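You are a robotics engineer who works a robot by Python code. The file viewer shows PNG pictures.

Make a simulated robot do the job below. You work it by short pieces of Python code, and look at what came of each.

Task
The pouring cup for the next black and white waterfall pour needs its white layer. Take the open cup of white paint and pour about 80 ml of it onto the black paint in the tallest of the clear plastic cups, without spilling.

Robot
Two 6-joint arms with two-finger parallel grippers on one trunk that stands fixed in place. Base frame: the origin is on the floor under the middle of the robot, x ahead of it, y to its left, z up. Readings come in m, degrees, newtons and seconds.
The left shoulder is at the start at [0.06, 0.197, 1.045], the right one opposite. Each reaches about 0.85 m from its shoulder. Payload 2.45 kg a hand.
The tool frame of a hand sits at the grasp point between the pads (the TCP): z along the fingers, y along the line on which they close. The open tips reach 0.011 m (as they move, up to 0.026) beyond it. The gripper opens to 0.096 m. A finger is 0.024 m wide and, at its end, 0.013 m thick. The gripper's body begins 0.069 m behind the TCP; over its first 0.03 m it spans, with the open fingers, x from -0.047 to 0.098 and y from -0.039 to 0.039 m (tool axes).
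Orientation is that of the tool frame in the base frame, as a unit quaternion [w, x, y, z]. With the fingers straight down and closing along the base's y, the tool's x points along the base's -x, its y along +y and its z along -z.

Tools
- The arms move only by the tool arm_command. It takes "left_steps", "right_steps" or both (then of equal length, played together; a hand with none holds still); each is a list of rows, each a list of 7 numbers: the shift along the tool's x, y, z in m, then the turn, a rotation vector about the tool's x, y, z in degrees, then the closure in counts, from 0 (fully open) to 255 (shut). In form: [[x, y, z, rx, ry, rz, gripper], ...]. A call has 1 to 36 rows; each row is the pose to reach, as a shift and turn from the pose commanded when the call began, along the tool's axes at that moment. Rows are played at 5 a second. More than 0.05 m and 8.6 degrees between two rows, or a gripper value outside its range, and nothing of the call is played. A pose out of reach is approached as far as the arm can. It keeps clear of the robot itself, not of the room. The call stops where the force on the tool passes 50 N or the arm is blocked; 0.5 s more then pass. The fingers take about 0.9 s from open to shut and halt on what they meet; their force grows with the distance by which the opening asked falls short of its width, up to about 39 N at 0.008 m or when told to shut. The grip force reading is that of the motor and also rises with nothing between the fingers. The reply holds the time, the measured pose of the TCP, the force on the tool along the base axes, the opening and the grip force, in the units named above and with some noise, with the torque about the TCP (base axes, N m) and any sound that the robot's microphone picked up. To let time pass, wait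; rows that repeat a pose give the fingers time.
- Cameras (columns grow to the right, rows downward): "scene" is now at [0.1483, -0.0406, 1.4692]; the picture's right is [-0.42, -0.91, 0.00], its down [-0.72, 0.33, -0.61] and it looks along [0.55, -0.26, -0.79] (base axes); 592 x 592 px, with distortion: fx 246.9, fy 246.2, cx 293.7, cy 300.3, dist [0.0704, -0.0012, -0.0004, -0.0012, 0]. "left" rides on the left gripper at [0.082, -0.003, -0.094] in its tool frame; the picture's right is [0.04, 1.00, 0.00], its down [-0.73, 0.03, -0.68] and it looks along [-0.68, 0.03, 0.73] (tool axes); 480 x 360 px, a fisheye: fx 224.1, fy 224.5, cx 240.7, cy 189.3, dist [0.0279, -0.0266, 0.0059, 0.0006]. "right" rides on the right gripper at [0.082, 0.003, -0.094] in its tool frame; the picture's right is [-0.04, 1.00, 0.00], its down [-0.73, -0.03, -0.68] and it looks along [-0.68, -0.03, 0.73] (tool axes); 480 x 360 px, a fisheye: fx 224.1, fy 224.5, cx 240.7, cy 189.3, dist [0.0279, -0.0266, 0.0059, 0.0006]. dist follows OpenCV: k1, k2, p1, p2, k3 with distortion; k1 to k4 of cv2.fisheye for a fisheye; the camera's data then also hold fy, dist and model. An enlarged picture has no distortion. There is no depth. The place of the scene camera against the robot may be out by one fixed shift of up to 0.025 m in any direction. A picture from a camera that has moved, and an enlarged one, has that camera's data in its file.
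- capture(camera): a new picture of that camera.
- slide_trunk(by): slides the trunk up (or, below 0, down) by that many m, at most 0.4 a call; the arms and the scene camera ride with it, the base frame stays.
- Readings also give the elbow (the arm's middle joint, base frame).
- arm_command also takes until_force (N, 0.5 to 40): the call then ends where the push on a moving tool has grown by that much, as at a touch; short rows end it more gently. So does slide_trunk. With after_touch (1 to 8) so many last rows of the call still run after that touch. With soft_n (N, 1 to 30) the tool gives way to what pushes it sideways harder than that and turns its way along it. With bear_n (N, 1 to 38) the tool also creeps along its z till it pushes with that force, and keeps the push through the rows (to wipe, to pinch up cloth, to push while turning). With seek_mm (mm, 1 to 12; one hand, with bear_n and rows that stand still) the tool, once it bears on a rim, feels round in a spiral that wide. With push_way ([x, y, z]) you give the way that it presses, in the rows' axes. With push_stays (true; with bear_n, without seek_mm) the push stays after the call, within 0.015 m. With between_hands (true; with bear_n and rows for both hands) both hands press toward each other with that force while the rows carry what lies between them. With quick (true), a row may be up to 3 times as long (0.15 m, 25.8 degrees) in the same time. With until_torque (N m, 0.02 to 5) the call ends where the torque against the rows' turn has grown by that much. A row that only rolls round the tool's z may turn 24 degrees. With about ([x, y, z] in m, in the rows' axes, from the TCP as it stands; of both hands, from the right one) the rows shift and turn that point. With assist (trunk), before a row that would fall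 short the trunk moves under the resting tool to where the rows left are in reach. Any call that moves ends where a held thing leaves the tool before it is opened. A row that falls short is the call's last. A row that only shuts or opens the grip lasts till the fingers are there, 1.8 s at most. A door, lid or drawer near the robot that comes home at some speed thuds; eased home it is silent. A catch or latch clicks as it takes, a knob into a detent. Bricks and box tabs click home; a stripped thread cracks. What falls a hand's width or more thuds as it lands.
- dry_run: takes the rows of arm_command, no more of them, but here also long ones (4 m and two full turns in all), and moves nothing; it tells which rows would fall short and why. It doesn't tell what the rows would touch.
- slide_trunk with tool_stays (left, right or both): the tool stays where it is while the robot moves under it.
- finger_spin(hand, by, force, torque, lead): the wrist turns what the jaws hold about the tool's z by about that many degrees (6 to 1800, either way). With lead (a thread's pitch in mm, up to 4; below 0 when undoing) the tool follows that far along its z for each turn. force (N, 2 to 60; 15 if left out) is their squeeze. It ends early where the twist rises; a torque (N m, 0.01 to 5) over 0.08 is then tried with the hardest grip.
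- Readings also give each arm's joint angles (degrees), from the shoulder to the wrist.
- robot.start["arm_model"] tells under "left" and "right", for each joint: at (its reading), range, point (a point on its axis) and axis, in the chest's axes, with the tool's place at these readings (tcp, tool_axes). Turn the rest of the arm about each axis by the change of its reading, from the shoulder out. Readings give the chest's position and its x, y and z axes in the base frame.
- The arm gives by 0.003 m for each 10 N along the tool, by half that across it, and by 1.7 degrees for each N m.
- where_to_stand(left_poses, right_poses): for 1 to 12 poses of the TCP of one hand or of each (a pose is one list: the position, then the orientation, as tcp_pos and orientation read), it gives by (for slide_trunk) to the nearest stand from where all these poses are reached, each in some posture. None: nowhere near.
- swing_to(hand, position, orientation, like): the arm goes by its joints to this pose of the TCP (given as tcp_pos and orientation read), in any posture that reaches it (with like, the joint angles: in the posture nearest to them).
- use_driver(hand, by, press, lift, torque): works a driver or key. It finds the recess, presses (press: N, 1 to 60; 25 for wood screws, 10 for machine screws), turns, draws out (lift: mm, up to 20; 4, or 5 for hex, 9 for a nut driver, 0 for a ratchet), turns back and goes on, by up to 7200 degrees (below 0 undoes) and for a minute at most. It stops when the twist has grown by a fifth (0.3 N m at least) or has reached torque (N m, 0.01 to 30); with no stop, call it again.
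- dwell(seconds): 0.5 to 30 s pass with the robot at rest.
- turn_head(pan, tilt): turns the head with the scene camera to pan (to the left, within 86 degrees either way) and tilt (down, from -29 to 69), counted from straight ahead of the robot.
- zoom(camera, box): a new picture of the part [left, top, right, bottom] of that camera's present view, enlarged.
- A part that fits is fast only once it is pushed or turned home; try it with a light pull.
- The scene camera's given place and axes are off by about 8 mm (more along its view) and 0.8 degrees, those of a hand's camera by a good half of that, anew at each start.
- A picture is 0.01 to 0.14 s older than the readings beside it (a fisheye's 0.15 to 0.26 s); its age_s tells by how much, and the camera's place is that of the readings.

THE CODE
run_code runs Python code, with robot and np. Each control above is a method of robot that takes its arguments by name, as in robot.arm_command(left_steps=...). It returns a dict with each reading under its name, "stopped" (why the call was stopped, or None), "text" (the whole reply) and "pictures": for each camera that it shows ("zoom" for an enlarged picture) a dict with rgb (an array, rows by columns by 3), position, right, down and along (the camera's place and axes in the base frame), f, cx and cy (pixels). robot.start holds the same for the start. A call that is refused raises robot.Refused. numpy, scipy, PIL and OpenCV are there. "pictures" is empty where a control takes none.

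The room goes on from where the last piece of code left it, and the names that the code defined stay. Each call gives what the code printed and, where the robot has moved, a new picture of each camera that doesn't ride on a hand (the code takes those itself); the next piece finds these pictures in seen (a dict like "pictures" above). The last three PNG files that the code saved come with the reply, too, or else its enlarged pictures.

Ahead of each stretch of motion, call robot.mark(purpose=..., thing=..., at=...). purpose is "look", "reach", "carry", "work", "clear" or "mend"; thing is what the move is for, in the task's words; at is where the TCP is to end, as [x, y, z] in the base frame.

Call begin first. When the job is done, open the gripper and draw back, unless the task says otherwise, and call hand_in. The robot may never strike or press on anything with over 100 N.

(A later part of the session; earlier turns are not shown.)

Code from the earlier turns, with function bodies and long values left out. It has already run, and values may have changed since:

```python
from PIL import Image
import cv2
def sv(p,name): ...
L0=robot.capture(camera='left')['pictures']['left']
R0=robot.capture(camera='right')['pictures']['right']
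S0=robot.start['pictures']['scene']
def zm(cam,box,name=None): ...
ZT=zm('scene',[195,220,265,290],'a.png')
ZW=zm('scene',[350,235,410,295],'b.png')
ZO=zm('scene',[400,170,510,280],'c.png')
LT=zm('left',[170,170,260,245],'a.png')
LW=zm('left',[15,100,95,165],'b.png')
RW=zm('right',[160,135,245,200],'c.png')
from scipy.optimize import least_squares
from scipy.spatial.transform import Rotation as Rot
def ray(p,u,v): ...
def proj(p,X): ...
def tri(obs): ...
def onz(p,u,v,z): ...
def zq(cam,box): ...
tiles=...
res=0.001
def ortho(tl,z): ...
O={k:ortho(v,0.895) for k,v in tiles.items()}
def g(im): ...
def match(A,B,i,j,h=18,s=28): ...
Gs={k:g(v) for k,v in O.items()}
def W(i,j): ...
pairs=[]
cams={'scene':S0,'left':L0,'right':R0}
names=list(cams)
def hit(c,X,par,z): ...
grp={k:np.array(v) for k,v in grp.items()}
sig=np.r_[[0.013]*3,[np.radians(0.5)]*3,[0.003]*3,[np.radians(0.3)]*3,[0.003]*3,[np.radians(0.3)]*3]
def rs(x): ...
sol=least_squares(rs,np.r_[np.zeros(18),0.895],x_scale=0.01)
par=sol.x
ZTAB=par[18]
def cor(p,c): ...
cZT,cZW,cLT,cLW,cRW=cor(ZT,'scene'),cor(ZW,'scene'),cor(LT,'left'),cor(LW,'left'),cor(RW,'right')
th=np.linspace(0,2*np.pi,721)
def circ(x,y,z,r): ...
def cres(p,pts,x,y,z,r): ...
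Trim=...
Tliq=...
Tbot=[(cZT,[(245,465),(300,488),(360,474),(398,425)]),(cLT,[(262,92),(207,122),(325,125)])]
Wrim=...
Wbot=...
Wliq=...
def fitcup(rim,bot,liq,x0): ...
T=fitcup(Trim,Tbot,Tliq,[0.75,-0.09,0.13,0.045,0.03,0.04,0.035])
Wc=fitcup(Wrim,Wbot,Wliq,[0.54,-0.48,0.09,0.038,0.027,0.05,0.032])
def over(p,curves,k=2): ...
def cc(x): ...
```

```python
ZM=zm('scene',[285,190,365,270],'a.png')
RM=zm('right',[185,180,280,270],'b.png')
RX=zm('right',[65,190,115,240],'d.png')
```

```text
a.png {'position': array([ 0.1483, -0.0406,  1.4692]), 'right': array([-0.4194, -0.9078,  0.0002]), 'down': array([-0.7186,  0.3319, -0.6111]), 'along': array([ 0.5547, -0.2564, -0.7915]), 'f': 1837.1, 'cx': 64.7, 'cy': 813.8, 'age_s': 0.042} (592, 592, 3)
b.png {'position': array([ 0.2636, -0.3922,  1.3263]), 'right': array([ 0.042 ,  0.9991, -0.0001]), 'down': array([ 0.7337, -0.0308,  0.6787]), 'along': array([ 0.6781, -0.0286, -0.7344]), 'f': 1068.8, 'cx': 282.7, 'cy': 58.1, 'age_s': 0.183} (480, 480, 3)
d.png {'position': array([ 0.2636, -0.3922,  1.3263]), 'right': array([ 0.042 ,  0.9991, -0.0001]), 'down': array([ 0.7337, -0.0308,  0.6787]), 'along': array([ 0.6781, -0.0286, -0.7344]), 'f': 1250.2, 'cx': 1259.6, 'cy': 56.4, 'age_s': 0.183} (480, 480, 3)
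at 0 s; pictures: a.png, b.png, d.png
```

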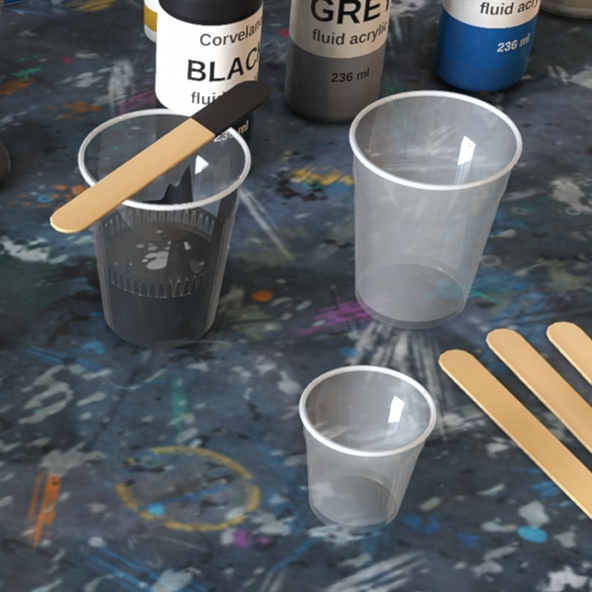

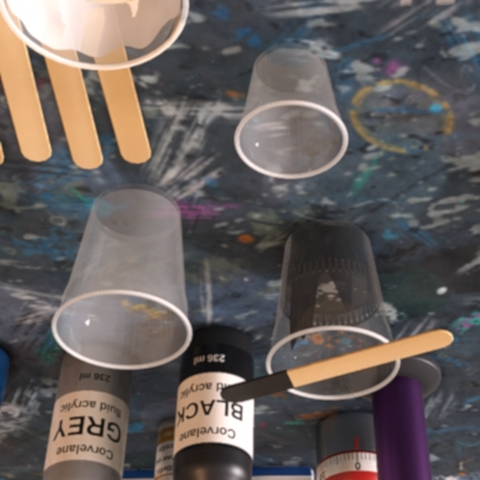

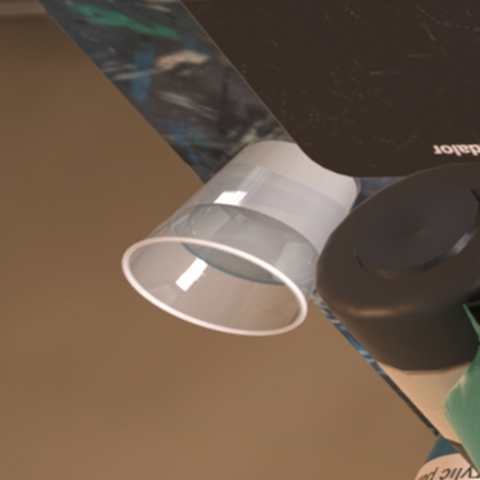

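View /workdir/runs/start0/c.png

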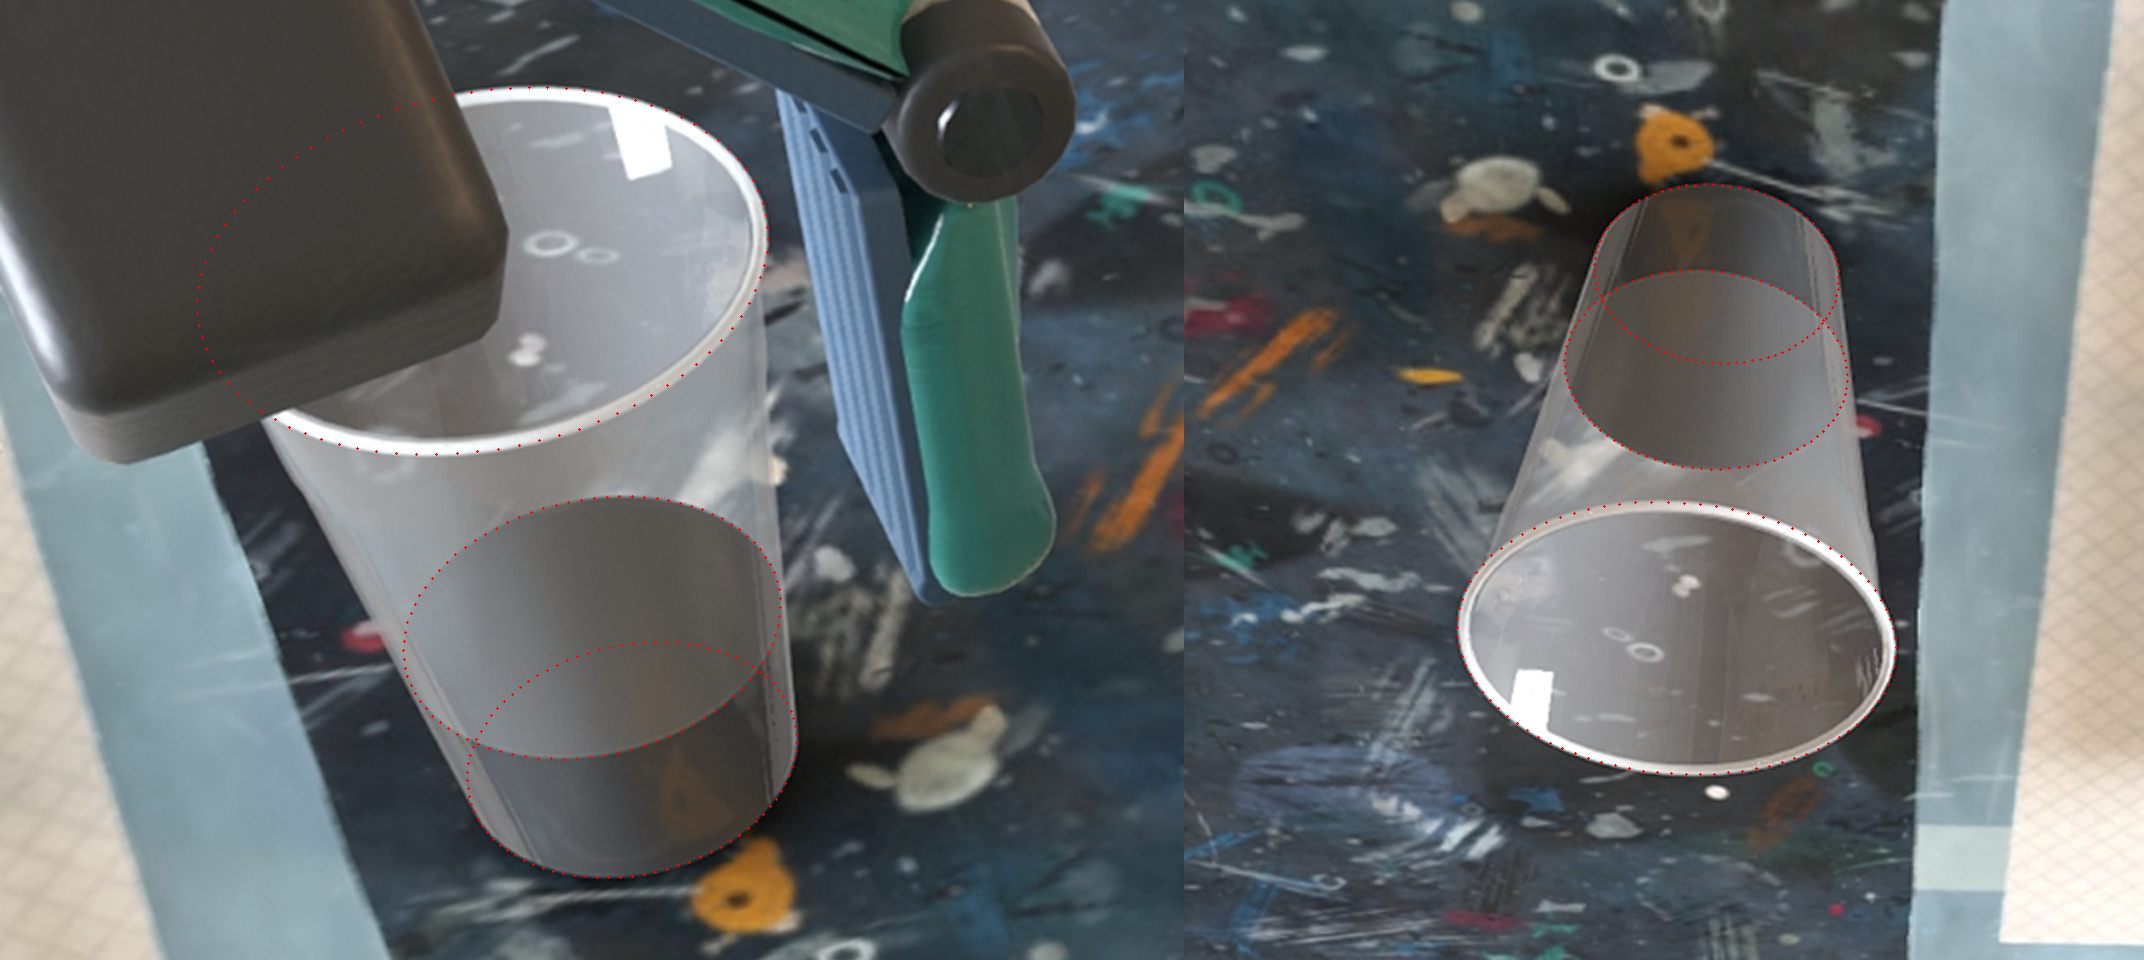

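```python
cZM,cRM,cRX,cZO=cor(ZM,'scene'),cor(RM,'right'),cor(RX,'right'),cor(ZO,'scene')
for n,o in [('stick cup',[(cZM,165,159),(cRM,333,363)]),('empty',[(cZM,436,140),(cRM,122,330)]),('small',[(cZM,368,411),(cRM,291,139)]),('water',[(cZO,266,126),(cRX,215,286)])]:
    X,e=tri(o);print(n,X,X[2]-ZTAB,e)
AM=robot.start['arm_model']['right']
JI=[0,1,3,4,5,6]
chest=np.array(robot.start['chest position'])
def fk(q,AM=AM,dz=0,full=False):
    R=np.eye(3);t=np.zeros(3);pts=[]
    for j,a in zip(JI,q):
        ax=np.array(AM['axis'][j]);ax/=np.linalg.norm(ax);p=np.array(AM['point'][j])
        pts.append(R@p+t+chest+[0,0,dz])
        Rj=Rot.from_rotvec(ax*np.radians(a-AM['at'][j])).as_matrix()
        t=t+R@(p-Rj@p);R=R@Rj
    P=R@np.array(AM['tcp'])+t+chest+[0,0,dz];M=R@np.array(AM['tool_axes']).T
    return (P,M,np.array(pts)) if full else (P,M)
lo=np.array([AM['range'][j][0] for j in JI]);hi=np.array([AM['range'][j][1] for j in JI])
def ik(P,M,q0,dz=0):
    def f(q):
        p,m=fk(q,dz=dz);return np.r_[(p-P)*5,Rot.from_matrix(m@M.T).as_rotvec()]
    s=least_squares(f,q0,method='lm');return s.x,np.linalg.norm(s.fun)
def ori(yaw,pitch,tilt=0,up=True):
    B=np.array([[0,0,1],[0,-1,0],[1,0,0]],float) if up else np.array([[0,0,1],[0,1,0],[-1,0,0]],float)
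    return (Rot.from_euler('z',yaw,degrees=True)*Rot.from_euler('x',-tilt,degrees=True)*Rot.from_euler('y',pitch,degrees=True)).as_matrix()@B
q0=np.array([AM['at'][j] for j in JI])
wrap=lambda q:(q+180)%360-180
def both(P,M,dz=0):
    q,e=ik(P,M,np.array([20,50,100,10,-50,100.]),dz);q=wrap(q)
    q2=q.copy();q2[3]+=180;q2[4]*=-1;q2[5]+=180;q2=wrap(q2)
    if q[4]>0:q,q2=q2,q
    return ' | '.join(str(np.round(a).astype(int))+('ok' if (a>lo).all() and (a<hi).all() else '--') for a in (q,q2))+' %.3f'%e
for pitch in (5,20,35):
  for yaw in (-30,-15,0,15,30,45):
    print('grasp',pitch,yaw,both(np.array([0.5425,-0.4804,0.952]),ori(yaw,pitch)))
for pitch in (5,20,35):
  for yaw in (0,20,40):
    for tilt in (0,45,75):
        print('pour',pitch,yaw,tilt,both(np.array([0.756+0.06*np.sin(np.radians(yaw)),-0.0825-0.06*np.cos(np.radians(yaw)),1.07]),ori(yaw,pitch,tilt)))
```

```text
stick cup [ 0.8265 -0.3833  0.9857] 0.08832844951636865 [0.0002, 0.0002]
empty [ 0.7856 -0.5029  0.9858] 0.0883729561902149 [0.0002, 0.0002]
small [ 0.6668 -0.4022  0.9523] 0.054855768109588476 [0.0001, 0.0001]
water [ 0.7222 -0.9009  0.9671] 0.06966343278748421 [0.0004, 0.0004]
grasp 5 -30 [ 33  36 126  -3 -77 164]ok | [ 33  36 126 177  77 -16]-- 0.000
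grasp 5 -15 [ 41  34 123 -27 -70 171]ok | [ 41  34 123 153  70  -9]ok 0.000
grasp 5 0 [  48   34  115  -52  -65 -177]-- | [ 48  34 115 128  65   3]ok 0.000
grasp 5 15 [  52   37  104  -76  -66 -161]ok | [ 52  37 104 104  66  19]ok 0.000
grasp 5 30 [  54   42   88  -95  -73 -146]ok | [54 42 88 85 73 34]ok 0.000
grasp 5 45 [  53   50   69 -109  -85 -134]ok | [53 50 69 71 85 46]ok 0.000
grasp 20 -30 [ 30  27 125   6 -53 160]ok | [  30   27  125 -174   53  -20]-- 0.000
grasp 20 -15 [ 38  26 122 -24 -46 173]-- | [ 38  26 122 156  46  -7]ok 0.000
grasp 20 0 [  45   27  115  -56  -44 -169]ok | [ 45  27 115 124  44  11]ok 0.000
grasp 20 15 [  49   30  104  -85  -49 -150]ok | [ 49  30 104  95  49  30]ok 0.000
grasp 20 30 [  51   36   89 -106  -60 -136]ok | [51 36 89 74 60 44]ok 0.000
grasp 20 45 [  51   44   71 -120  -75 -127]ok | [51 44 71 60 75 53]ok 0.000
grasp 35 -30 [ 28  22 119  23 -29 146]ok | [  28   22  119 -157   29  -34]ok 0.000
grasp 35 -15 [ 34  21 116 -20 -21 173]-- | [ 34  21 116 160  21  -7]ok 0.000
grasp 35 0 [  40   23  110  -73  -23 -147]ok | [ 40  23 110 107  23  33]ok 0.000
grasp 35 15 [  44   26  100 -106  -35 -127]ok | [ 44  26 100  74  35  53]ok 0.000
grasp 35 30 [  46   31   88 -123  -50 -119]ok | [46 31 88 57 50 61]ok 0.000
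grasp 35 45 [  47   39   72 -134  -67 -117]ok | [47 39 72 46 67 63]ok 0.000
pour 5 0 0 [ -8  45  93  14 -44 151]ok | [  -8   45   93 -166   44  -29]-- 0.000
pour 5 0 45 [ -9  47  92  19 -48 103]ok | [  -9   47   92 -161   48  -77]ok 0.000
pour 5 0 75 [ -9  48  92  18 -52  73]ok | [  -9   48   92 -162   52 -107]ok 0.000
pour 5 20 0 [   0   47   83  -33  -32 -174]-- | [  0  47  83 147  32   6]ok 0.000
pour 5 20 45 [ -1  47  85 -23 -35 133]ok | [ -1  47  85 157  35 -47]ok 0.000
pour 5 20 75 [ -1  48  86 -20 -39 100]ok | [ -1  48  86 160  39 -80]ok 0.000
pour 5 40 0 [   5   56   60  -87  -40 -126]ok | [ 5 56 60 93 40 54]ok 0.000
pour 5 40 45 [  5  54  65 -77 -38 180]-- | [  5  54  65 103  38   0]ok 0.000
pour 5 40 75 [  5  55  67 -70 -39 144]ok | [  5  55  67 110  39 -36]ok 0.000
pour 20 0 0 [-10  42  87  42 -25 126]ok | [ -10   42   87 -138   25  -54]ok 0.000
pour 20 0 45 [-15  47  85  50 -45  79]ok | [ -15   47   85 -130   45 -101]ok 0.000
pour 20 0 75 [-15  52  85  43 -57  57]ok | [ -15   52   85 -137   57 -123]ok 0.000
pour 20 20 0 [  -2   44   77  -59  -10 -147]ok | [ -2  44  77 121  10  33]ok 0.000
pour 20 20 45 [ -7  45  84  16 -24 100]ok | [  -7   45   84 -164   24  -80]-- 0.000
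pour 20 20 75 [ -8  48  87  14 -40  74]ok | [  -8   48   87 -166   40 -106]-- 0.000
pour 20 40 0 [   3   54   53 -122  -35  -91]ok | [ 3 54 53 58 35 89]ok 0.000
pour 20 40 45 [  0  49  71 -69 -19 174]-- | [  0  49  71 111  19  -6]ok 0.000
pour 20 40 75 [ -1  50  77 -36 -30 113]ok | [ -1  50  77 144  30 -67]ok 0.000
pour 35 0 0 [-11  43  74 111 -22  57]ok | [ -11   43   74  -69   22 -123]ok 0.000
pour 35 0 45 [-19  51  71  81 -50  52]ok | [ -19   51   71  -99   50 -128]ok 0.000
pour 35 0 75 [-20  58  71  64 -65  42]ok | [ -20   58   71 -116   65 -138]ok 0.000
pour 35 20 0 [ -5  47  63 180 -20 -24]-- | [ -5  47  63   0  20 156]ok 0.000
pour 35 20 45 [-13  47  76  70 -27  51]ok | [ -13   47   76 -110   27 -129]ok 0.000
pour 35 20 75 [-14  52  81  43 -47  53]ok | [ -14   52   81 -137   47 -127]ok 0.000
pour 35 40 0 [  -1   61   31 -157  -49  -56]ok | [ -1  61  31  23  49 124]ok 0.000
pour 35 40 45 [-6 48 70 84 -2 24]ok | [  -6   48   70  -96    2 -156]ok 0.000
pour 35 40 75 [ -7  49  80   9 -29  75]ok | [  -7   49   80 -171   29 -105]-- 0.000
at 0 s; pictures: none, as the robot has not moved
```

```python
def q2m(q): return Rot.from_quat([q[1],q[2],q[3],q[0]]).as_matrix()
def m2q(M):
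    x,y,z,w=Rot.from_matrix(M).as_quat();return [w,x,y,z]
cur={'P':np.array(robot.start['right_tcp_pos']),'M':q2m(robot.start['right_orientation'])}
def rows(poses,grip):
    gs=np.broadcast_to(grip,len(poses))
    return [[*map(float,cur['M'].T@(P-cur['P'])),*map(float,Rot.from_matrix(cur['M'].T@M).as_rotvec(degrees=True)),float(g_)] for (P,M),g_ in zip(poses,gs)]
def steps(poses):
    ps=[(cur['P'],cur['M'])]+list(poses)
    return np.array([[np.linalg.norm(b[0]-a[0]),np.degrees(Rot.from_matrix(a[1].T@b[1]).magnitude())] for a,b in zip(ps,ps[1:])])
def go(poses,grip,**kw):
    r=robot.arm_command(right_steps=rows(poses,grip),**kw)
    if r['stopped'] is None: cur['P'],cur['M']=np.array(poses[-1][0]),poses[-1][1]
    else: cur['P'],cur['M']=np.array(r['right_tcp_pos']),q2m(r['right_orientation'])
    return r
YG,PIT,HG=35,12,0.047
MG=ori(YG,PIT);PG=np.array([Wc[0],Wc[1],ZTAB+HG])
PPRE=PG-0.085*MG[:,2]+[0,0,0.01]
qpre,e=ik(PPRE,MG,np.array([54,40,88,80,70,40.]));print(qpre,e)
def ease(n,a=0.3):
    t=np.linspace(0,1,1001);v=np.minimum(1,np.minimum(t,1-t)/a);v=v*v*(3-2*v);s=np.cumsum(v);s=(s-s[0])/(s[-1]-s[0])
    return np.interp(np.arange(1,n+1)/n,t,s)
off=cur['P']-fk(q0)[0]
path=[]
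for s in ease(28,0.2):
    P,M,pts=fk(q0+(qpre-q0)*s,full=True);path.append((P+off*(1-s),M));print(np.round(P,3),np.round(M[:,2],2),np.round(M[:,0],2),np.round(pts[4],3))
print(steps(path).max(0))
print('straight alternative')
rv=Rot.from_matrix(cur['M'].T@MG).as_rotvec();print(np.degrees(np.linalg.norm(rv)))
q=q0.copy();path2=[]
for s in ease(25,0.2):
    P=cur['P']+(PPRE-cur['P'])*s;M=cur['M']@Rot.from_rotvec(rv*s).as_matrix();q,e=ik(P,M,q);path2.append((P,M));print(np.round(P,3),np.round(q),np.round(fk(q,full=True)[2][4],3))
print(steps(path2).max(0))
print(robot.dry_run(right_steps=rows(path2,0))['text'])
```

```text
[61.5269 37.8019 82.3934 69.4938 79.6829 43.7125] 2.1122274784003972e-15
[ 0.345 -0.395  1.231] [ 0.  0. -1.] [-1.  0. -0.] [ 0.345 -0.396  1.453]
[ 0.347 -0.394  1.229] [-0.    0.01 -1.  ] [-1.    0.01  0.  ] [ 0.347 -0.397  1.45 ]
[ 0.351 -0.392  1.222] [-0.01  0.04 -1.  ] [-1.    0.04  0.01] [ 0.352 -0.402  1.444]
[ 0.357 -0.388  1.213] [-0.01  0.09 -1.  ] [-1.    0.08  0.02] [ 0.36  -0.409  1.433]
[ 0.365 -0.384  1.2  ] [-0.02  0.15 -0.99] [-0.99  0.13  0.04] [ 0.369 -0.418  1.419]
[ 0.373 -0.38   1.187] [-0.03  0.22 -0.97] [-0.98  0.2   0.07] [ 0.379 -0.43   1.403]
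[ 0.381 -0.377  1.174] [-0.02  0.29 -0.96] [-0.96  0.26  0.1 ] [ 0.387 -0.442  1.386]
[ 0.39  -0.374  1.161] [-0.02  0.36 -0.93] [-0.94  0.32  0.14] [ 0.394 -0.454  1.368]
[ 0.398 -0.372  1.149] [-0.01  0.43 -0.9 ] [-0.91  0.38  0.19] [ 0.399 -0.467  1.349]
[ 0.406 -0.372  1.138] [ 0.01  0.49 -0.87] [-0.87  0.44  0.24] [ 0.403 -0.48   1.331]
[ 0.413 -0.372  1.126] [ 0.03  0.55 -0.83] [-0.82  0.49  0.29] [ 0.406 -0.494  1.311]
[ 0.421 -0.373  1.116] [ 0.06  0.6  -0.79] [-0.77  0.54  0.35] [ 0.407 -0.507  1.292]
[ 0.429 -0.376  1.105] [ 0.1   0.65 -0.75] [-0.71  0.58  0.41] [ 0.407 -0.521  1.271]
[ 0.437 -0.38   1.095] [ 0.14  0.7  -0.7 ] [-0.64  0.61  0.47] [ 0.406 -0.534  1.251]
[ 0.444 -0.385  1.085] [ 0.19  0.73 -0.66] [-0.57  0.62  0.54] [ 0.403 -0.547  1.23 ]
[ 0.451 -0.392  1.075] [ 0.24  0.76 -0.61] [-0.49  0.63  0.6 ] [ 0.398 -0.56   1.21 ]
[ 0.458 -0.401  1.066] [ 0.29  0.78 -0.56] [-0.41  0.63  0.66] [ 0.392 -0.573  1.189]
[ 0.464 -0.411  1.056] [ 0.35  0.79 -0.51] [-0.33  0.61  0.72] [ 0.385 -0.585  1.168]
[ 0.469 -0.423  1.046] [ 0.42  0.79 -0.46] [-0.24  0.58  0.78] [ 0.377 -0.597  1.147]
[ 0.473 -0.436  1.035] [ 0.48  0.78 -0.41] [-0.16  0.54  0.83] [ 0.367 -0.608  1.125]
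[ 0.477 -0.451  1.024] [ 0.55  0.76 -0.36] [-0.08  0.48  0.87] [ 0.356 -0.618  1.104]
[ 0.479 -0.467  1.013] [ 0.61  0.72 -0.32] [-0.01  0.41  0.91] [ 0.343 -0.628  1.084]
[ 0.479 -0.485  1.001] [ 0.67  0.68 -0.28] [0.06 0.33 0.94] [ 0.33  -0.637  1.063]
[ 0.478 -0.502  0.99 ] [ 0.73  0.64 -0.25] [0.11 0.25 0.96] [ 0.317 -0.644  1.045]
[ 0.477 -0.515  0.981] [ 0.77  0.6  -0.23] [0.14 0.18 0.97] [ 0.307 -0.648  1.031]
[ 0.475 -0.524  0.975] [ 0.79  0.57 -0.21] [0.16 0.14 0.98] [ 0.3   -0.651  1.022]
[ 0.474 -0.527  0.972] [ 0.8   0.56 -0.21] [0.17 0.12 0.98] [ 0.297 -0.652  1.019]
[ 0.474 -0.528  0.972] [ 0.8   0.56 -0.21] [0.17 0.12 0.98] [ 0.297 -0.652  1.018]
[0.0213 7.7569]
straight alternative
152.97089853022584
[ 0.346 -0.397  1.231] [ 10.  -1.  75. -20. 102. -15.] [ 0.346 -0.397  1.453]
[ 0.348 -0.398  1.228] [ 11.  -1.  74. -19. 103. -14.] [ 0.349 -0.403  1.45 ]
[ 0.351 -0.401  1.222] [ 13.   1.  73. -17. 103. -13.] [ 0.355 -0.416  1.443]
[ 0.356 -0.407  1.212] [ 17.   3.  72. -13. 103. -11.] [ 0.363 -0.435  1.431]
[ 0.362 -0.413  1.199] [ 21.   5.  70.  -8. 104.  -8.] [ 0.371 -0.46   1.416]
[ 0.369 -0.42   1.186] [ 25.   8.  68.  -4. 105.  -5.] [ 0.377 -0.485  1.398]
[ 0.375 -0.426  1.173] [ 29.  11.  66.   1. 105.  -2.] [ 0.381 -0.509  1.378]
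[ 0.381 -0.433  1.16 ] [ 33.  14.  65.   6. 105.   1.] [ 0.383 -0.533  1.358]
[ 0.388 -0.439  1.147] [ 36.  16.  64.  10. 106.   5.] [ 0.384 -0.555  1.336]
[ 0.394 -0.446  1.134] [ 39.  19.  63.  15. 105.   8.] [ 0.382 -0.576  1.313]
[ 0.401 -0.452  1.121] [ 42.  21.  63.  19. 105.  12.] [ 0.379 -0.596  1.289]
[ 0.407 -0.459  1.108] [ 45.  23.  63.  24. 104.  16.] [ 0.375 -0.613  1.264]
[ 0.413 -0.466  1.095] [ 48.  25.  64.  28. 103.  19.] [ 0.369 -0.628  1.239]
[ 0.42  -0.472  1.082] [ 50.  27.  64.  33. 102.  23.] [ 0.362 -0.641  1.214]
[ 0.426 -0.479  1.069] [ 52.  29.  66.  37. 100.  26.] [ 0.355 -0.651  1.189]
[ 0.433 -0.485  1.056] [54. 30. 67. 41. 98. 29.] [ 0.346 -0.659  1.164]
[ 0.439 -0.492  1.043] [56. 32. 69. 45. 95. 32.] [ 0.338 -0.664  1.139]
[ 0.446 -0.499  1.03 ] [57. 33. 71. 49. 93. 35.] [ 0.329 -0.667  1.115]
[ 0.452 -0.505  1.017] [59. 34. 73. 54. 90. 37.] [ 0.321 -0.668  1.091]
[ 0.458 -0.512  1.004] [60. 35. 76. 58. 87. 39.] [ 0.313 -0.666  1.069]
[ 0.465 -0.518  0.992] [61. 36. 78. 62. 84. 41.] [ 0.306 -0.662  1.048]
[ 0.47  -0.523  0.982] [61. 37. 80. 66. 82. 43.] [ 0.301 -0.658  1.032]
[ 0.473 -0.526  0.975] [61. 38. 82. 68. 80. 43.] [ 0.298 -0.654  1.023]
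[ 0.474 -0.528  0.973] [62. 38. 82. 69. 80. 44.] [ 0.297 -0.653  1.019]
[ 0.474 -0.528  0.972] [62. 38. 82. 69. 80. 44.] [ 0.297 -0.652  1.018]
[0.0159 7.6485]
every row is in reach
at 0 s; pictures: scene
```

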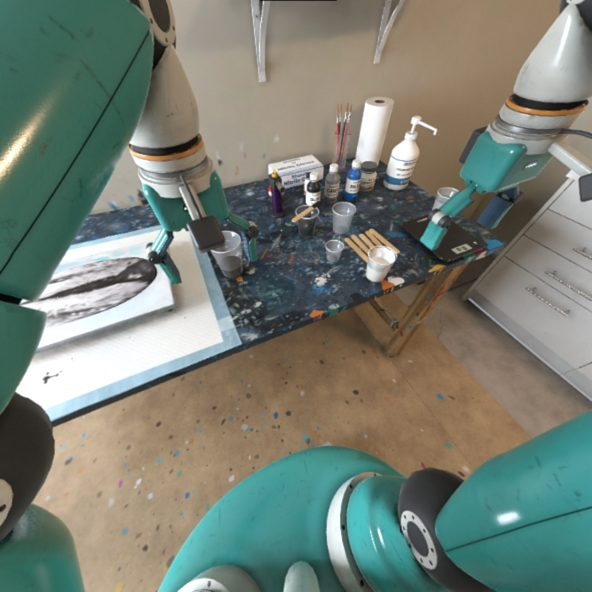

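```python
# camera corrections kept in each camera's own frame
def frame(p): return np.array([p['right'],p['down'],p['along']]).T
CC={}
for k,c in enumerate(names):
    F=frame(cams[c]);CC[c]=(F.T@par[6*k:6*k+3],F.T@par[6*k+3:6*k+6])
def cor(p,c,CCx=None):
    t,r=(CCx or CC)[c];F=frame(p);R=Rot.from_rotvec(F@r);q=dict(p);q['position']=p['position']+F@t
    for a in('right','down','along'): q[a]=R.apply(p[a])
    return q
robot.mark(purpose='reach',thing='open cup of white paint',at=[float(v) for v in PG])
r=go(path2,0);print(r['text'])
R1=robot.capture(camera='right')['pictures']['right'];sv(R1,'a.png')
RW1=zm('right',[130,70,350,290])
Image.fromarray(over(cor(RW1,'right'),cc(Wc))).save('b.png')
```

```text
time: 5.3
left_tcp_pos: [0.4366, -0.0364, 1.2316]
left_orientation: [0.0, 0.001, 1.0, 0.0]
left_ft_force: [0.2, 0.3, 0.2]
left_moment: [-0.02, -0.02, 0.0]
left_width: 0.0959
left_grasp_force: 0.0
left_joint angles: [-43.6, 39.5, 0.0, 44.2, -15.3, 109.7, 40.1]
left_elbow: [0.234, 0.1223, 1.3221]
right_tcp_pos: [0.4723, -0.5277, 0.9713]
right_orientation: [-0.192, 0.74, 0.233, 0.601]
right_ft_force: [-0.4, -0.1, -0.4]
right_moment: [0.01, -0.02, -0.02]
right_width: 0.0958
right_grasp_force: 0.0
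right_joint angles: [61.7, 37.7, 0.0, 83.1, 69.6, 79.9, 43.2]
right_elbow: [0.1691, -0.4761, 1.2014]
right joints allow a turn about the tool's z of: [130.0, -210.0]
trunk travel left (down, up): [-0.52, 0.07]
chest position: [-0.0, 0.0002, 1.0474]
chest axes: [[1.0, -0.0001, -0.0005], [0.0001, 1.0, 0.0001], [0.0005, -0.0001, 1.0]]
head pan, tilt: [-24.8, 52.3]
None {'position': array([ 0.4144, -0.5735,  1.0711]), 'right': array([ 0.5667, -0.8228, -0.0419]), 'down': array([-0.6855, -0.4427, -0.5781]), 'along': array([ 0.4572,  0.3564, -0.8149]), 'f': 405.2, 'cx': 241.6, 'cy': 263.8, 'age_s': 0.192} (480, 480, 3)
at 5 s; pictures: scene, a.png, b.png
```

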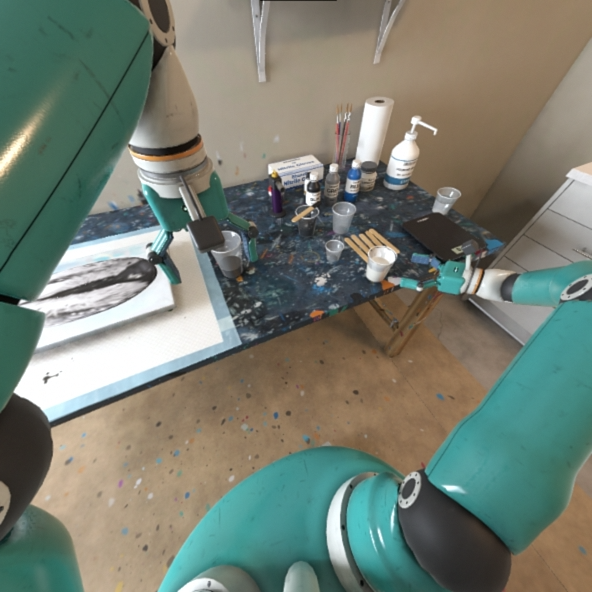

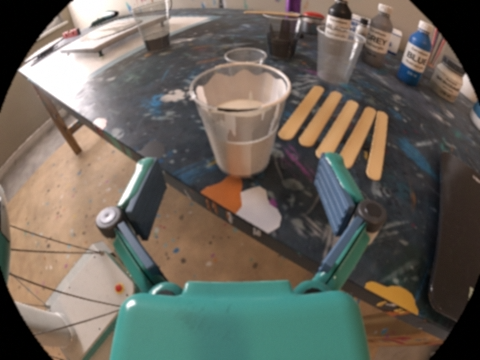

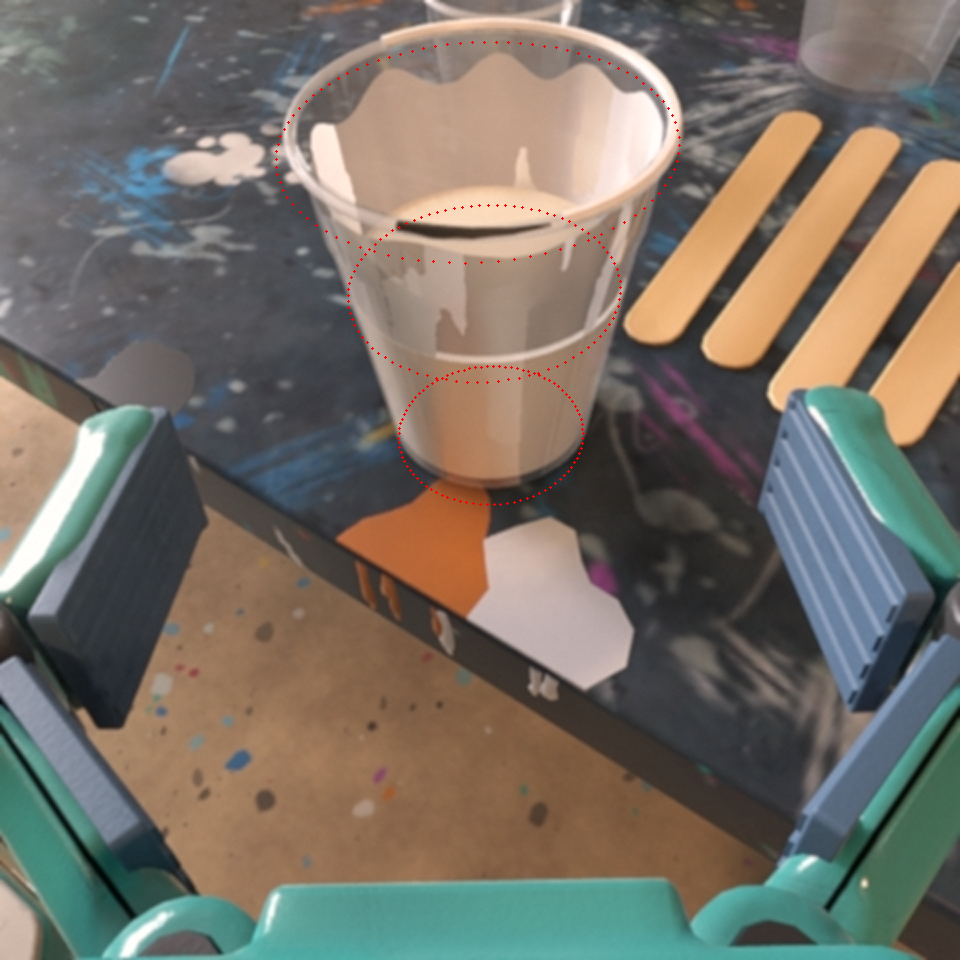

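```python
tiles['r1']=[zq('right',[x,y,x+110,y+110]) for x in (60,150,240,330) for y in (20,110,200)]
for p in tiles['r1'][:4]: print(p['position'],p['along'])
cams['r1']=tiles['r1'][0]
O['r1']=ortho(tiles['r1'],0.895);Gs['r1']=g(O['r1'])
Image.fromarray(O['r1']).save('a.png')
for a in ('scene','left','right'):
    v=[]
    for i in range(150,464,12):
        for j in range(250,850,12):
            m=match(Gs[a],Gs['r1'],i,j)
            if m: v.append((W(i,j),W(*m)))
    print(a,len(v));grp[(a,'r1')]=np.array(v)
views=['scene','left','right','r1'];mount={'scene':0,'left':1,'right':2,'r1':2}
def vpose(c,x):
    k=mount[c];F=frame(cams[c]);n=19+6*views.index(c)
    return F@x[6*k:6*k+3]+x[n:n+3],F@x[6*k+3:6*k+6]+x[n+3:n+6]
def hit2(c,X,x):
    t,r=vpose(c,x);o=cams[c]['position'];d=Rot.from_rotvec(r).apply(X-o);o=o+t
    return (o+d*((x[18]-o[2])/d[...,2])[...,None])[...,:2]
sig2=np.tile(np.r_[[0.0005]*3,[np.radians(0.06)]*3],4)
def rs2(x):
    sc=(1.3259+(vpose('left',x)[0][2]+vpose('right',x)[0][2])/2-x[18])/0.43
    r=np.concatenate([((hit2(a,v[:,0],x)-hit2(b,v[:,1],x))/0.001/sc).ravel() for (a,b),v in grp.items()]); r=np.sign(r)*np.sqrt(2*(np.sqrt(1+r*r)-1))
    return np.r_[r,x[:18]/sig,x[19:]/sig2]
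x0=np.r_[np.concatenate([np.r_[CC[c][0],CC[c][1]] for c in names]),ZTAB,np.zeros(24)]
sol=least_squares(rs2,x0,x_scale=0.01);X2=sol.x
print(X2[:18].reshape(3,6),X2[18],X2[19:].reshape(4,6),np.median(np.abs(sol.fun)))
print(np.sqrt(np.diag(np.linalg.inv(sol.jac.T@sol.jac)))[:19])
RW2=zm('right',[180,55,305,180],'b.png')
RT2=zm('right',[120,0,190,70],'c.png')
```

```text
[ 0.4144 -0.5735  1.0711] [ 0.4572  0.3564 -0.8149]
[ 0.4144 -0.5735  1.0711] [ 0.4572  0.3564 -0.8149]
[ 0.4144 -0.5735  1.0711] [ 0.4572  0.3564 -0.8149]
[ 0.4144 -0.5735  1.0711] [ 0.4572  0.3564 -0.8149]
scene 150
left 281
right 316
[[-0.006  -0.0084 -0.0015 -0.0043 -0.0204  0.0011]
 [ 0.0005  0.0023 -0.0001 -0.0068  0.0036 -0.0002]
 [-0.0002  0.0003  0.0001 -0.0057  0.0091 -0.0031]] 0.8973885015815409 [[ 0.      0.      0.      0.0002 -0.      0.0002]
 [ 0.      0.      0.      0.0001 -0.0003  0.0001]
 [ 0.      0.     -0.0001  0.0015  0.0017 -0.0019]
 [-0.0001 -0.      0.     -0.0027  0.0005  0.0018]] 0.1608466210855113
[0.0015 0.0009 0.0023 0.0012 0.0014 0.0014 0.0013 0.0009 0.0021 0.0011
 0.0013 0.0014 0.0007 0.0004 0.0021 0.0008 0.0008 0.0012 0.0018]
b.png {'position': array([ 0.4144, -0.5735,  1.0711]), 'right': array([ 0.5667, -0.8228, -0.0419]), 'down': array([-0.6855, -0.4427, -0.5781]), 'along': array([ 0.4572,  0.3564, -0.8149]), 'f': 731.7, 'cx': 232.7, 'cy': 510.2, 'age_s': 0.192} (480, 480, 3)
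c.png {'position': array([ 0.4144, -0.5735,  1.0711]), 'right': array([ 0.5667, -0.8228, -0.0419]), 'down': array([-0.6855, -0.4427, -0.5781]), 'along': array([ 0.4572,  0.3564, -0.8149]), 'f': 688.7, 'cx': 611.2, 'cy': 889.6, 'age_s': 0.192} (480, 480, 3)
at 5 s; pictures: a.png, b.png, c.png
```

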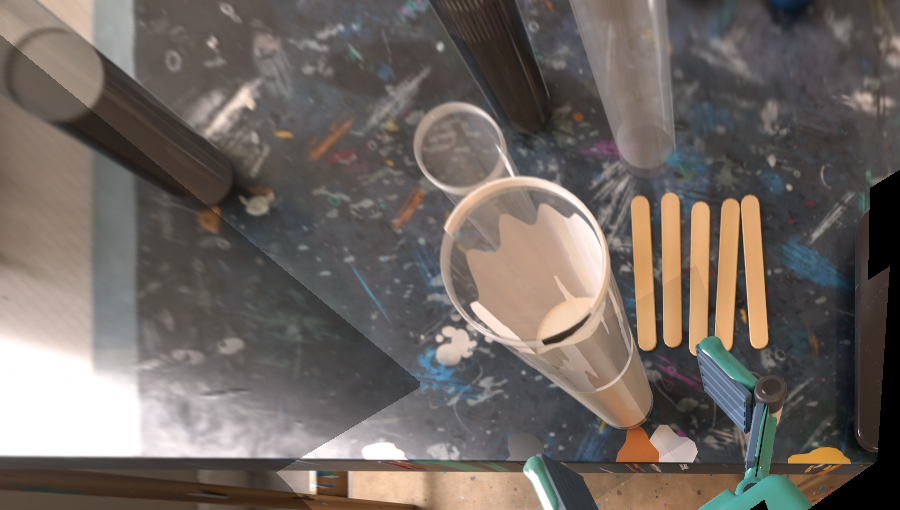

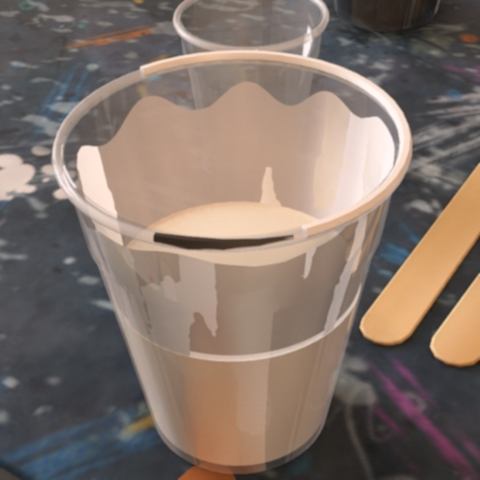

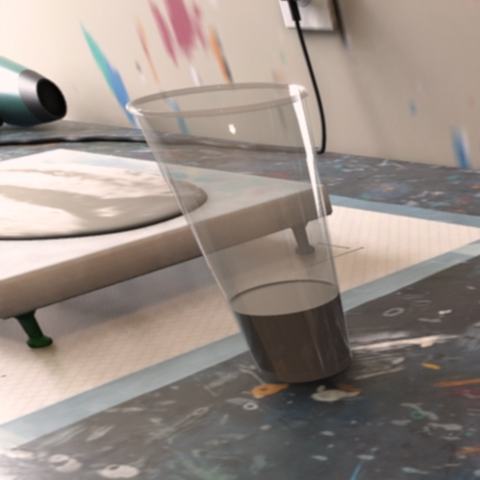

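```python
ZTAB=X2[18]
CC={c:(X2[6*k:6*k+3],X2[6*k+3:6*k+6]) for k,c in enumerate(names)}
def corv(p,c):
    t,r=vpose(c,X2);R=Rot.from_rotvec(r);q=dict(p);q['position']=p['position']+t
    for a in('right','down','along'): q[a]=R.apply(p[a])
    return q
cZT,cZW,cLT,cLW,cRW,cRW2,cRT2=corv(ZT,'scene'),corv(ZW,'scene'),corv(LT,'left'),corv(LW,'left'),corv(RW,'right'),corv(RW2,'r1'),corv(RT2,'r1')
def re(l,ps): return [(p,q) for p,(_,q) in zip(ps,l)]
Trim=re(Trim,[cZT,cLT])+[(cRT2,[(126,107),(310,91)])]
Tliq=re(Tliq,[cZT,cLT])+[(cRT2,[(231,303),(338,291),(290,279),(270,316)])]
Tbot=re(Tbot,[cZT,cLT])+[(cRT2,[(295,383),(352,358)])]
Wrim=re(Wrim,[cZW,cRW,cLW])+[(cRW2,[(52,152),(85,93),(240,50),(350,72),(412,145),(370,207),(230,250),(110,228)])]
Wbot=re(Wbot,[cZW,cRW,cLW])+[(cRW2,[(240,474),(180,455),(305,452)])]
Wliq=re(Wliq,[cZW,cRW])+[(cRW2,[(235,201),(170,214),(300,212),(235,361),(160,347),(320,338)])]
T=fitcup(Trim,Tbot,Tliq,T);Wc=fitcup(Wrim,Wbot,Wliq,Wc)
Image.fromarray(np.hstack([over(cRW2,cc(Wc)),over(cRT2,cc(T))])).save('a.png')
```

```text
[ 0.7566 -0.0796  0.1196  0.0476  0.0309  0.0361  0.0346] [-0.2  0.3  0.4 -0.9 -0.2  0.5  0.1 -0.1  0.   0.5  0.3 -0.4 -0.   0.3
 -1.3  0.3  0.4  0.2 -0.1 -0.2  0.3 -0.4 -0.6 -0.2  0.1 -0.7 -0.   0.8
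  1.2 -0.3 -1.  -1.2 -0.4 -0.1  0.6 -0.6  0.2  0.2 -0.3  0.   0.8  0.3
 -1.8 -0.8  2.2  1.9]
[ 0.545  -0.4792  0.0878  0.0402  0.0268  0.0514  0.0324] [-1.  -1.2  0.8  1.   0.5  0.1 -0.6  0.2  0.5 -0.5 -1.  -1.3  0.4  0.2
 -0.2  0.   0.5 -0.5 -0.8 -0.4  2.1 -0.1  0.5 -1.2 -1.   0.6  1.2  0.2
 -0.1 -0.1  1.   0.3 -0.4 -0.6 -0.2  1.  -0.8 -0.4  0.2  0.1  0.5 -0.1
  0.3 -0.4  1.  -0.3 -1.  -0.5 -0.2  1.   0.1  0.5 -1.  -1.   0.2 -0.3
 -0.   0.6 -0.1 -0.3  0.4  0.4  0.1  0.5  0.4  0.7]
at 5 s; pictures: a.png
```

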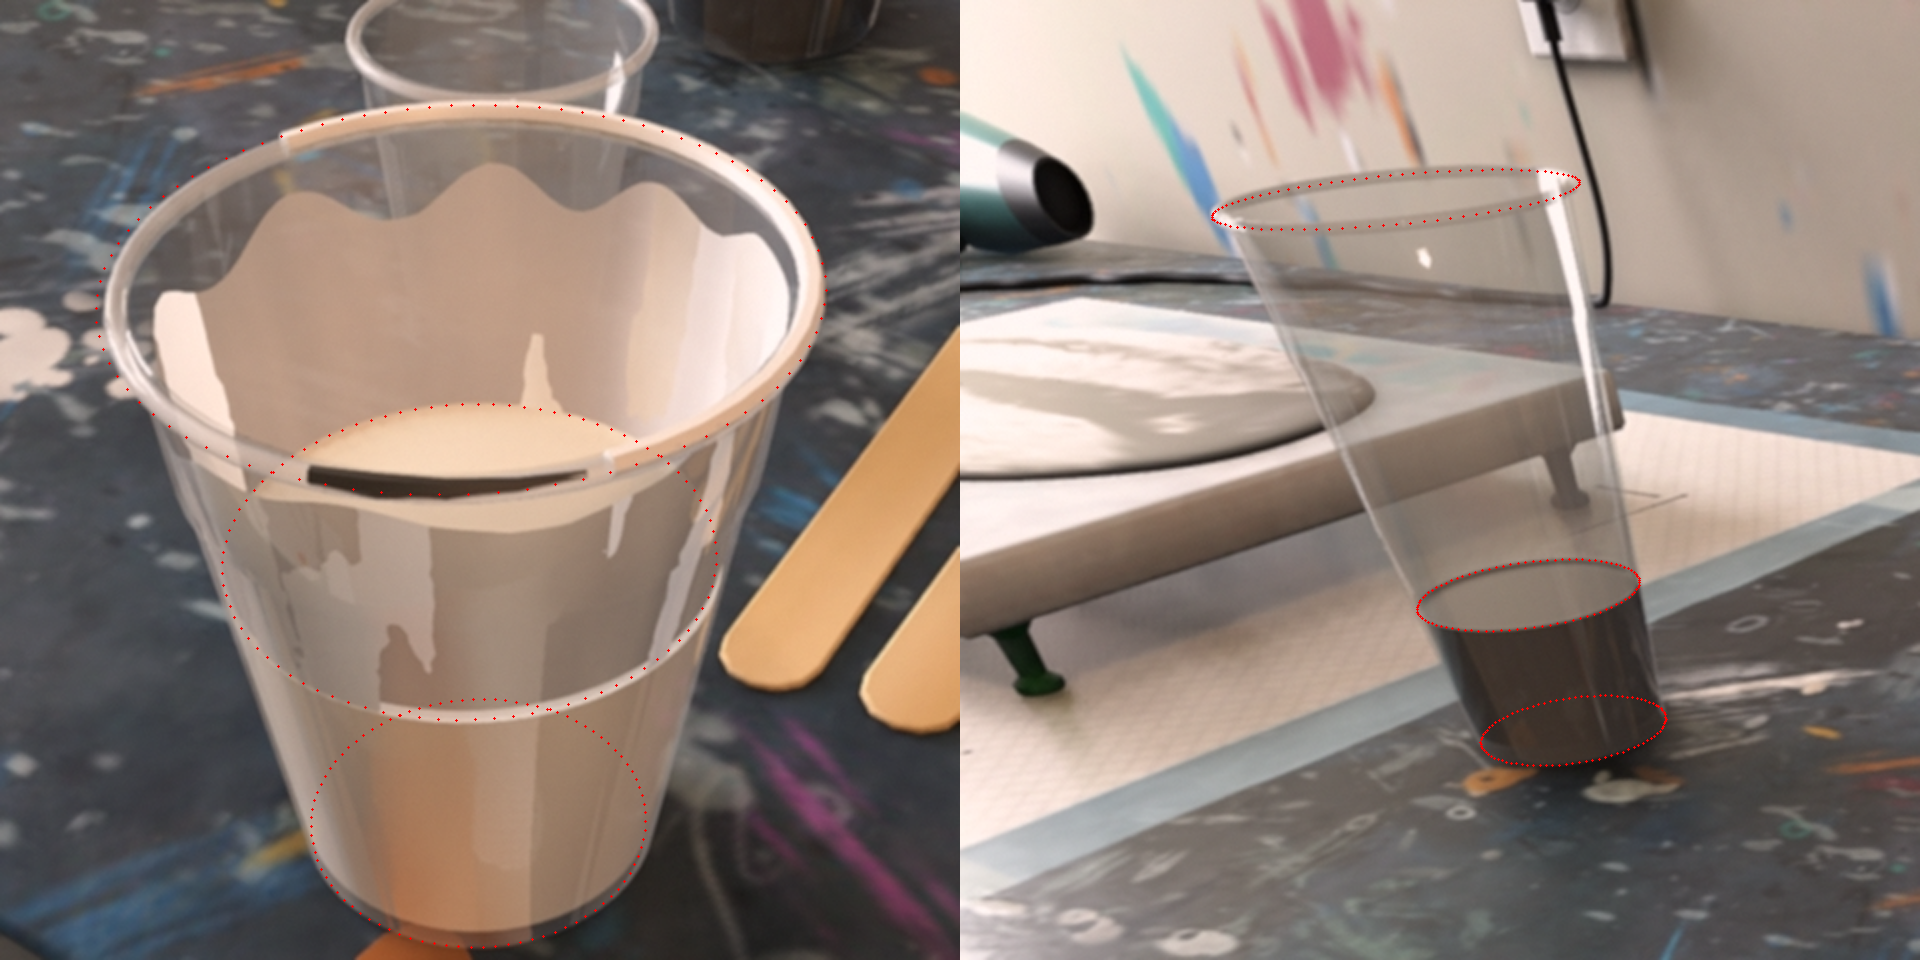

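```python
PG=np.array([Wc[0],Wc[1],ZTAB+HG])
P0=cur['P'].copy()
p=[(P0+(PG-P0)*s,MG) for s in ease(7,0.4)]
def brief(r): print('t',r['time'],'stop',r['stopped'],'P',r['right_tcp_pos'],'q',r['right_orientation'],'F',r['right_ft_force'],'M',r['right_moment'],'w',r['right_width'],'gf',r['right_grasp_force'],'J',r['right_joint angles'],'chest',r['chest position'],[l for l in r['text'].split('\n') if 'sound' in l.lower() or 'hear' in l.lower()])
r=go(p,[0,0,0,0,10,22,30]);brief(r)
RW3=zm('right',[110,50,370,310])
Image.fromarray(over(cor(RW3,'right'),cc(Wc))).save('a.png')
z=zm('scene',[345,225,445,325],'b.png')
```

```text
t 7.1 stop None P [0.5455, -0.4773, 0.9435] q [-0.191, 0.74, 0.233, 0.601] F [-0.5, 0.0, 0.4] M [-0.02, 0.0, 0.0] w 0.0849 gf 0.1 J [52.4, 42.4, 0.0, 83.5, 75.3, 71.0, 40.7] chest [0.0001, 0.0002, 1.0474] []
None {'position': array([ 0.4865, -0.5228,  1.0426]), 'right': array([ 0.5672, -0.8225, -0.0424]), 'down': array([-0.6845, -0.442 , -0.5798]), 'along': array([ 0.4581,  0.3578, -0.8137]), 'f': 313.6, 'cx': 241.6, 'cy': 261.8, 'age_s': 0.194} (480, 480, 3)
b.png {'position': array([ 0.1484, -0.0406,  1.4692]), 'right': array([-0.4193, -0.9079,  0.0002]), 'down': array([-0.7187,  0.3318, -0.6111]), 'along': array([ 0.5547, -0.2563, -0.7916]), 'f': 1468.3, 'cx': -294.7, 'cy': 444.9, 'age_s': 0.02} (592, 592, 3)
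at 7 s; pictures: scene, a.png, b.png
```

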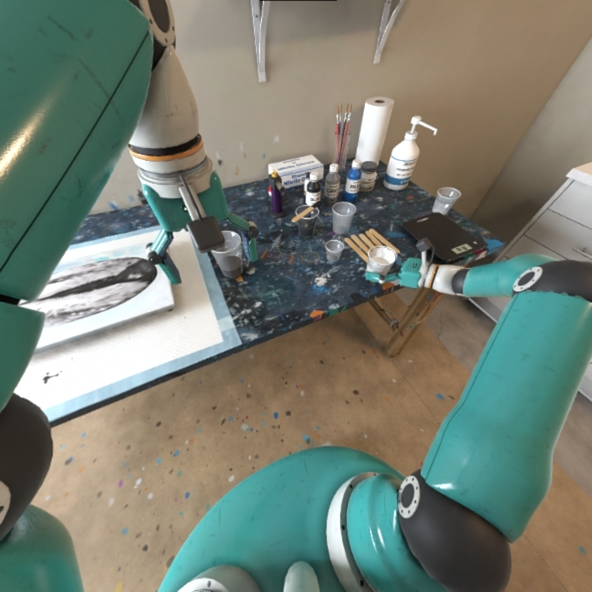

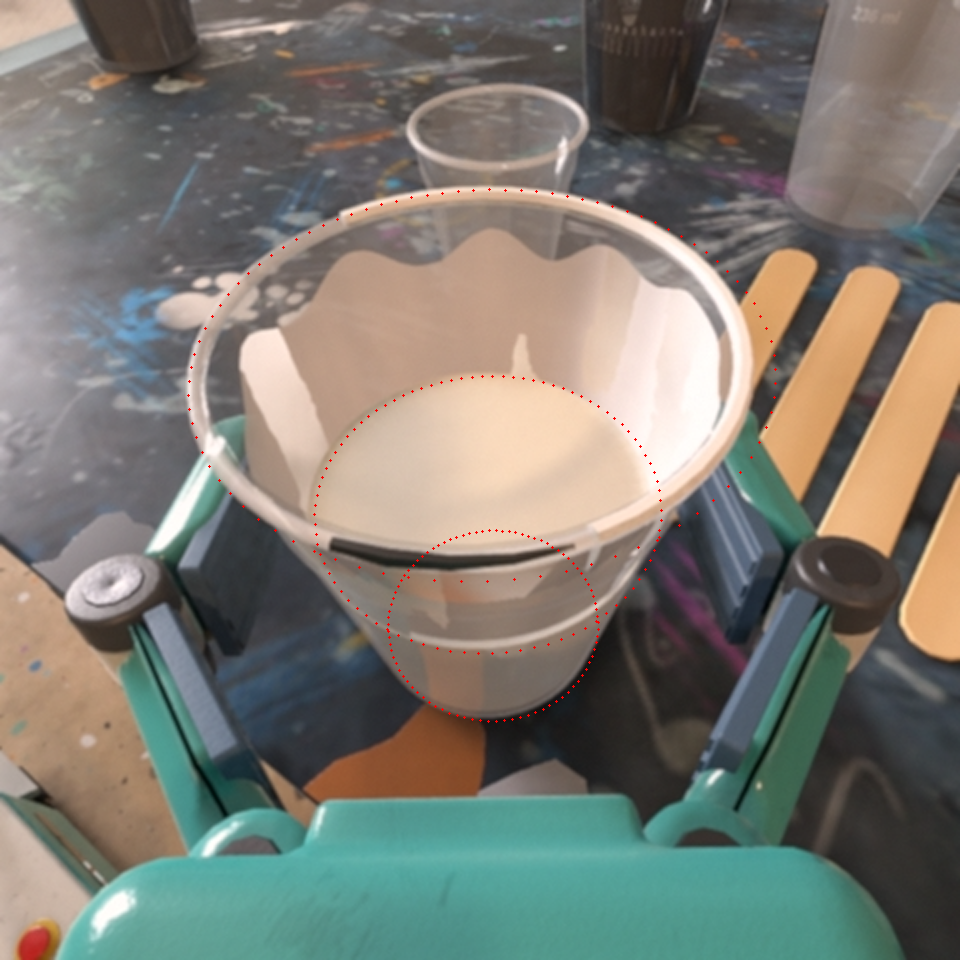

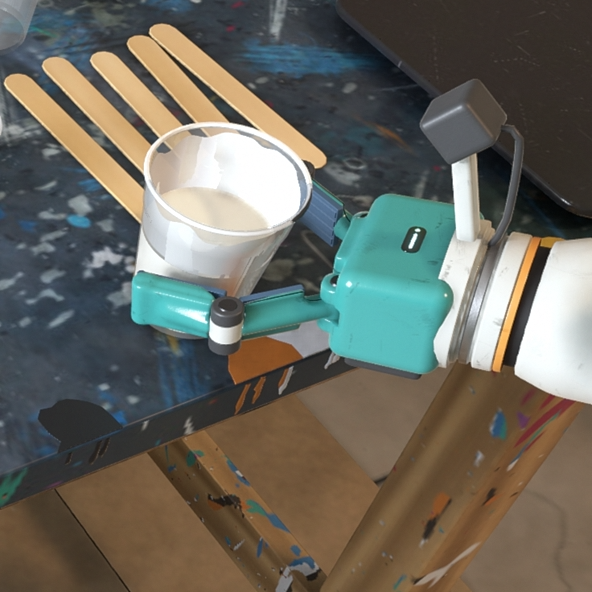

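```python
r=go([(PG,MG)]*2,[60,84]);brief(r)
RW4=zm('right',[110,50,370,310])
Image.fromarray(over(cor(RW4,'right'),cc(Wc))).save('a.png')
ZG=zm('scene',[350,235,420,305],'b.png')
```

```text
t 9.4 stop stopped in row 2 (right hand): the held thing left the tool; the commanded pose is now the measured one P [0.5458, -0.4775, 0.9432] q [-0.191, 0.741, 0.233, 0.6] F [0.6, 0.5, -0.2] M [0.0, 0.01, -0.04] w 0.0654 gf 1.3 J [52.4, 42.4, 0.0, 83.4, 75.3, 70.9, 40.7] chest [-0.0, 0.0003, 1.0474] []
None {'position': array([ 0.487 , -0.5229,  1.0424]), 'right': array([ 0.5667, -0.8228, -0.0424]), 'down': array([-0.6855, -0.4423, -0.5784]), 'along': array([ 0.4571,  0.3568, -0.8147]), 'f': 313.6, 'cx': 241.6, 'cy': 261.8, 'age_s': 0.214} (480, 480, 3)
b.png {'position': array([ 0.1484, -0.0405,  1.4692]), 'right': array([-0.4192, -0.9079,  0.0002]), 'down': array([-0.7187,  0.3317, -0.6111]), 'along': array([ 0.5547, -0.2563, -0.7916]), 'f': 2098.6, 'cx': -470.2, 'cy': 551.7, 'age_s': 0.039} (592, 592, 3)
at 9 s; pictures: scene, a.png, b.png
```

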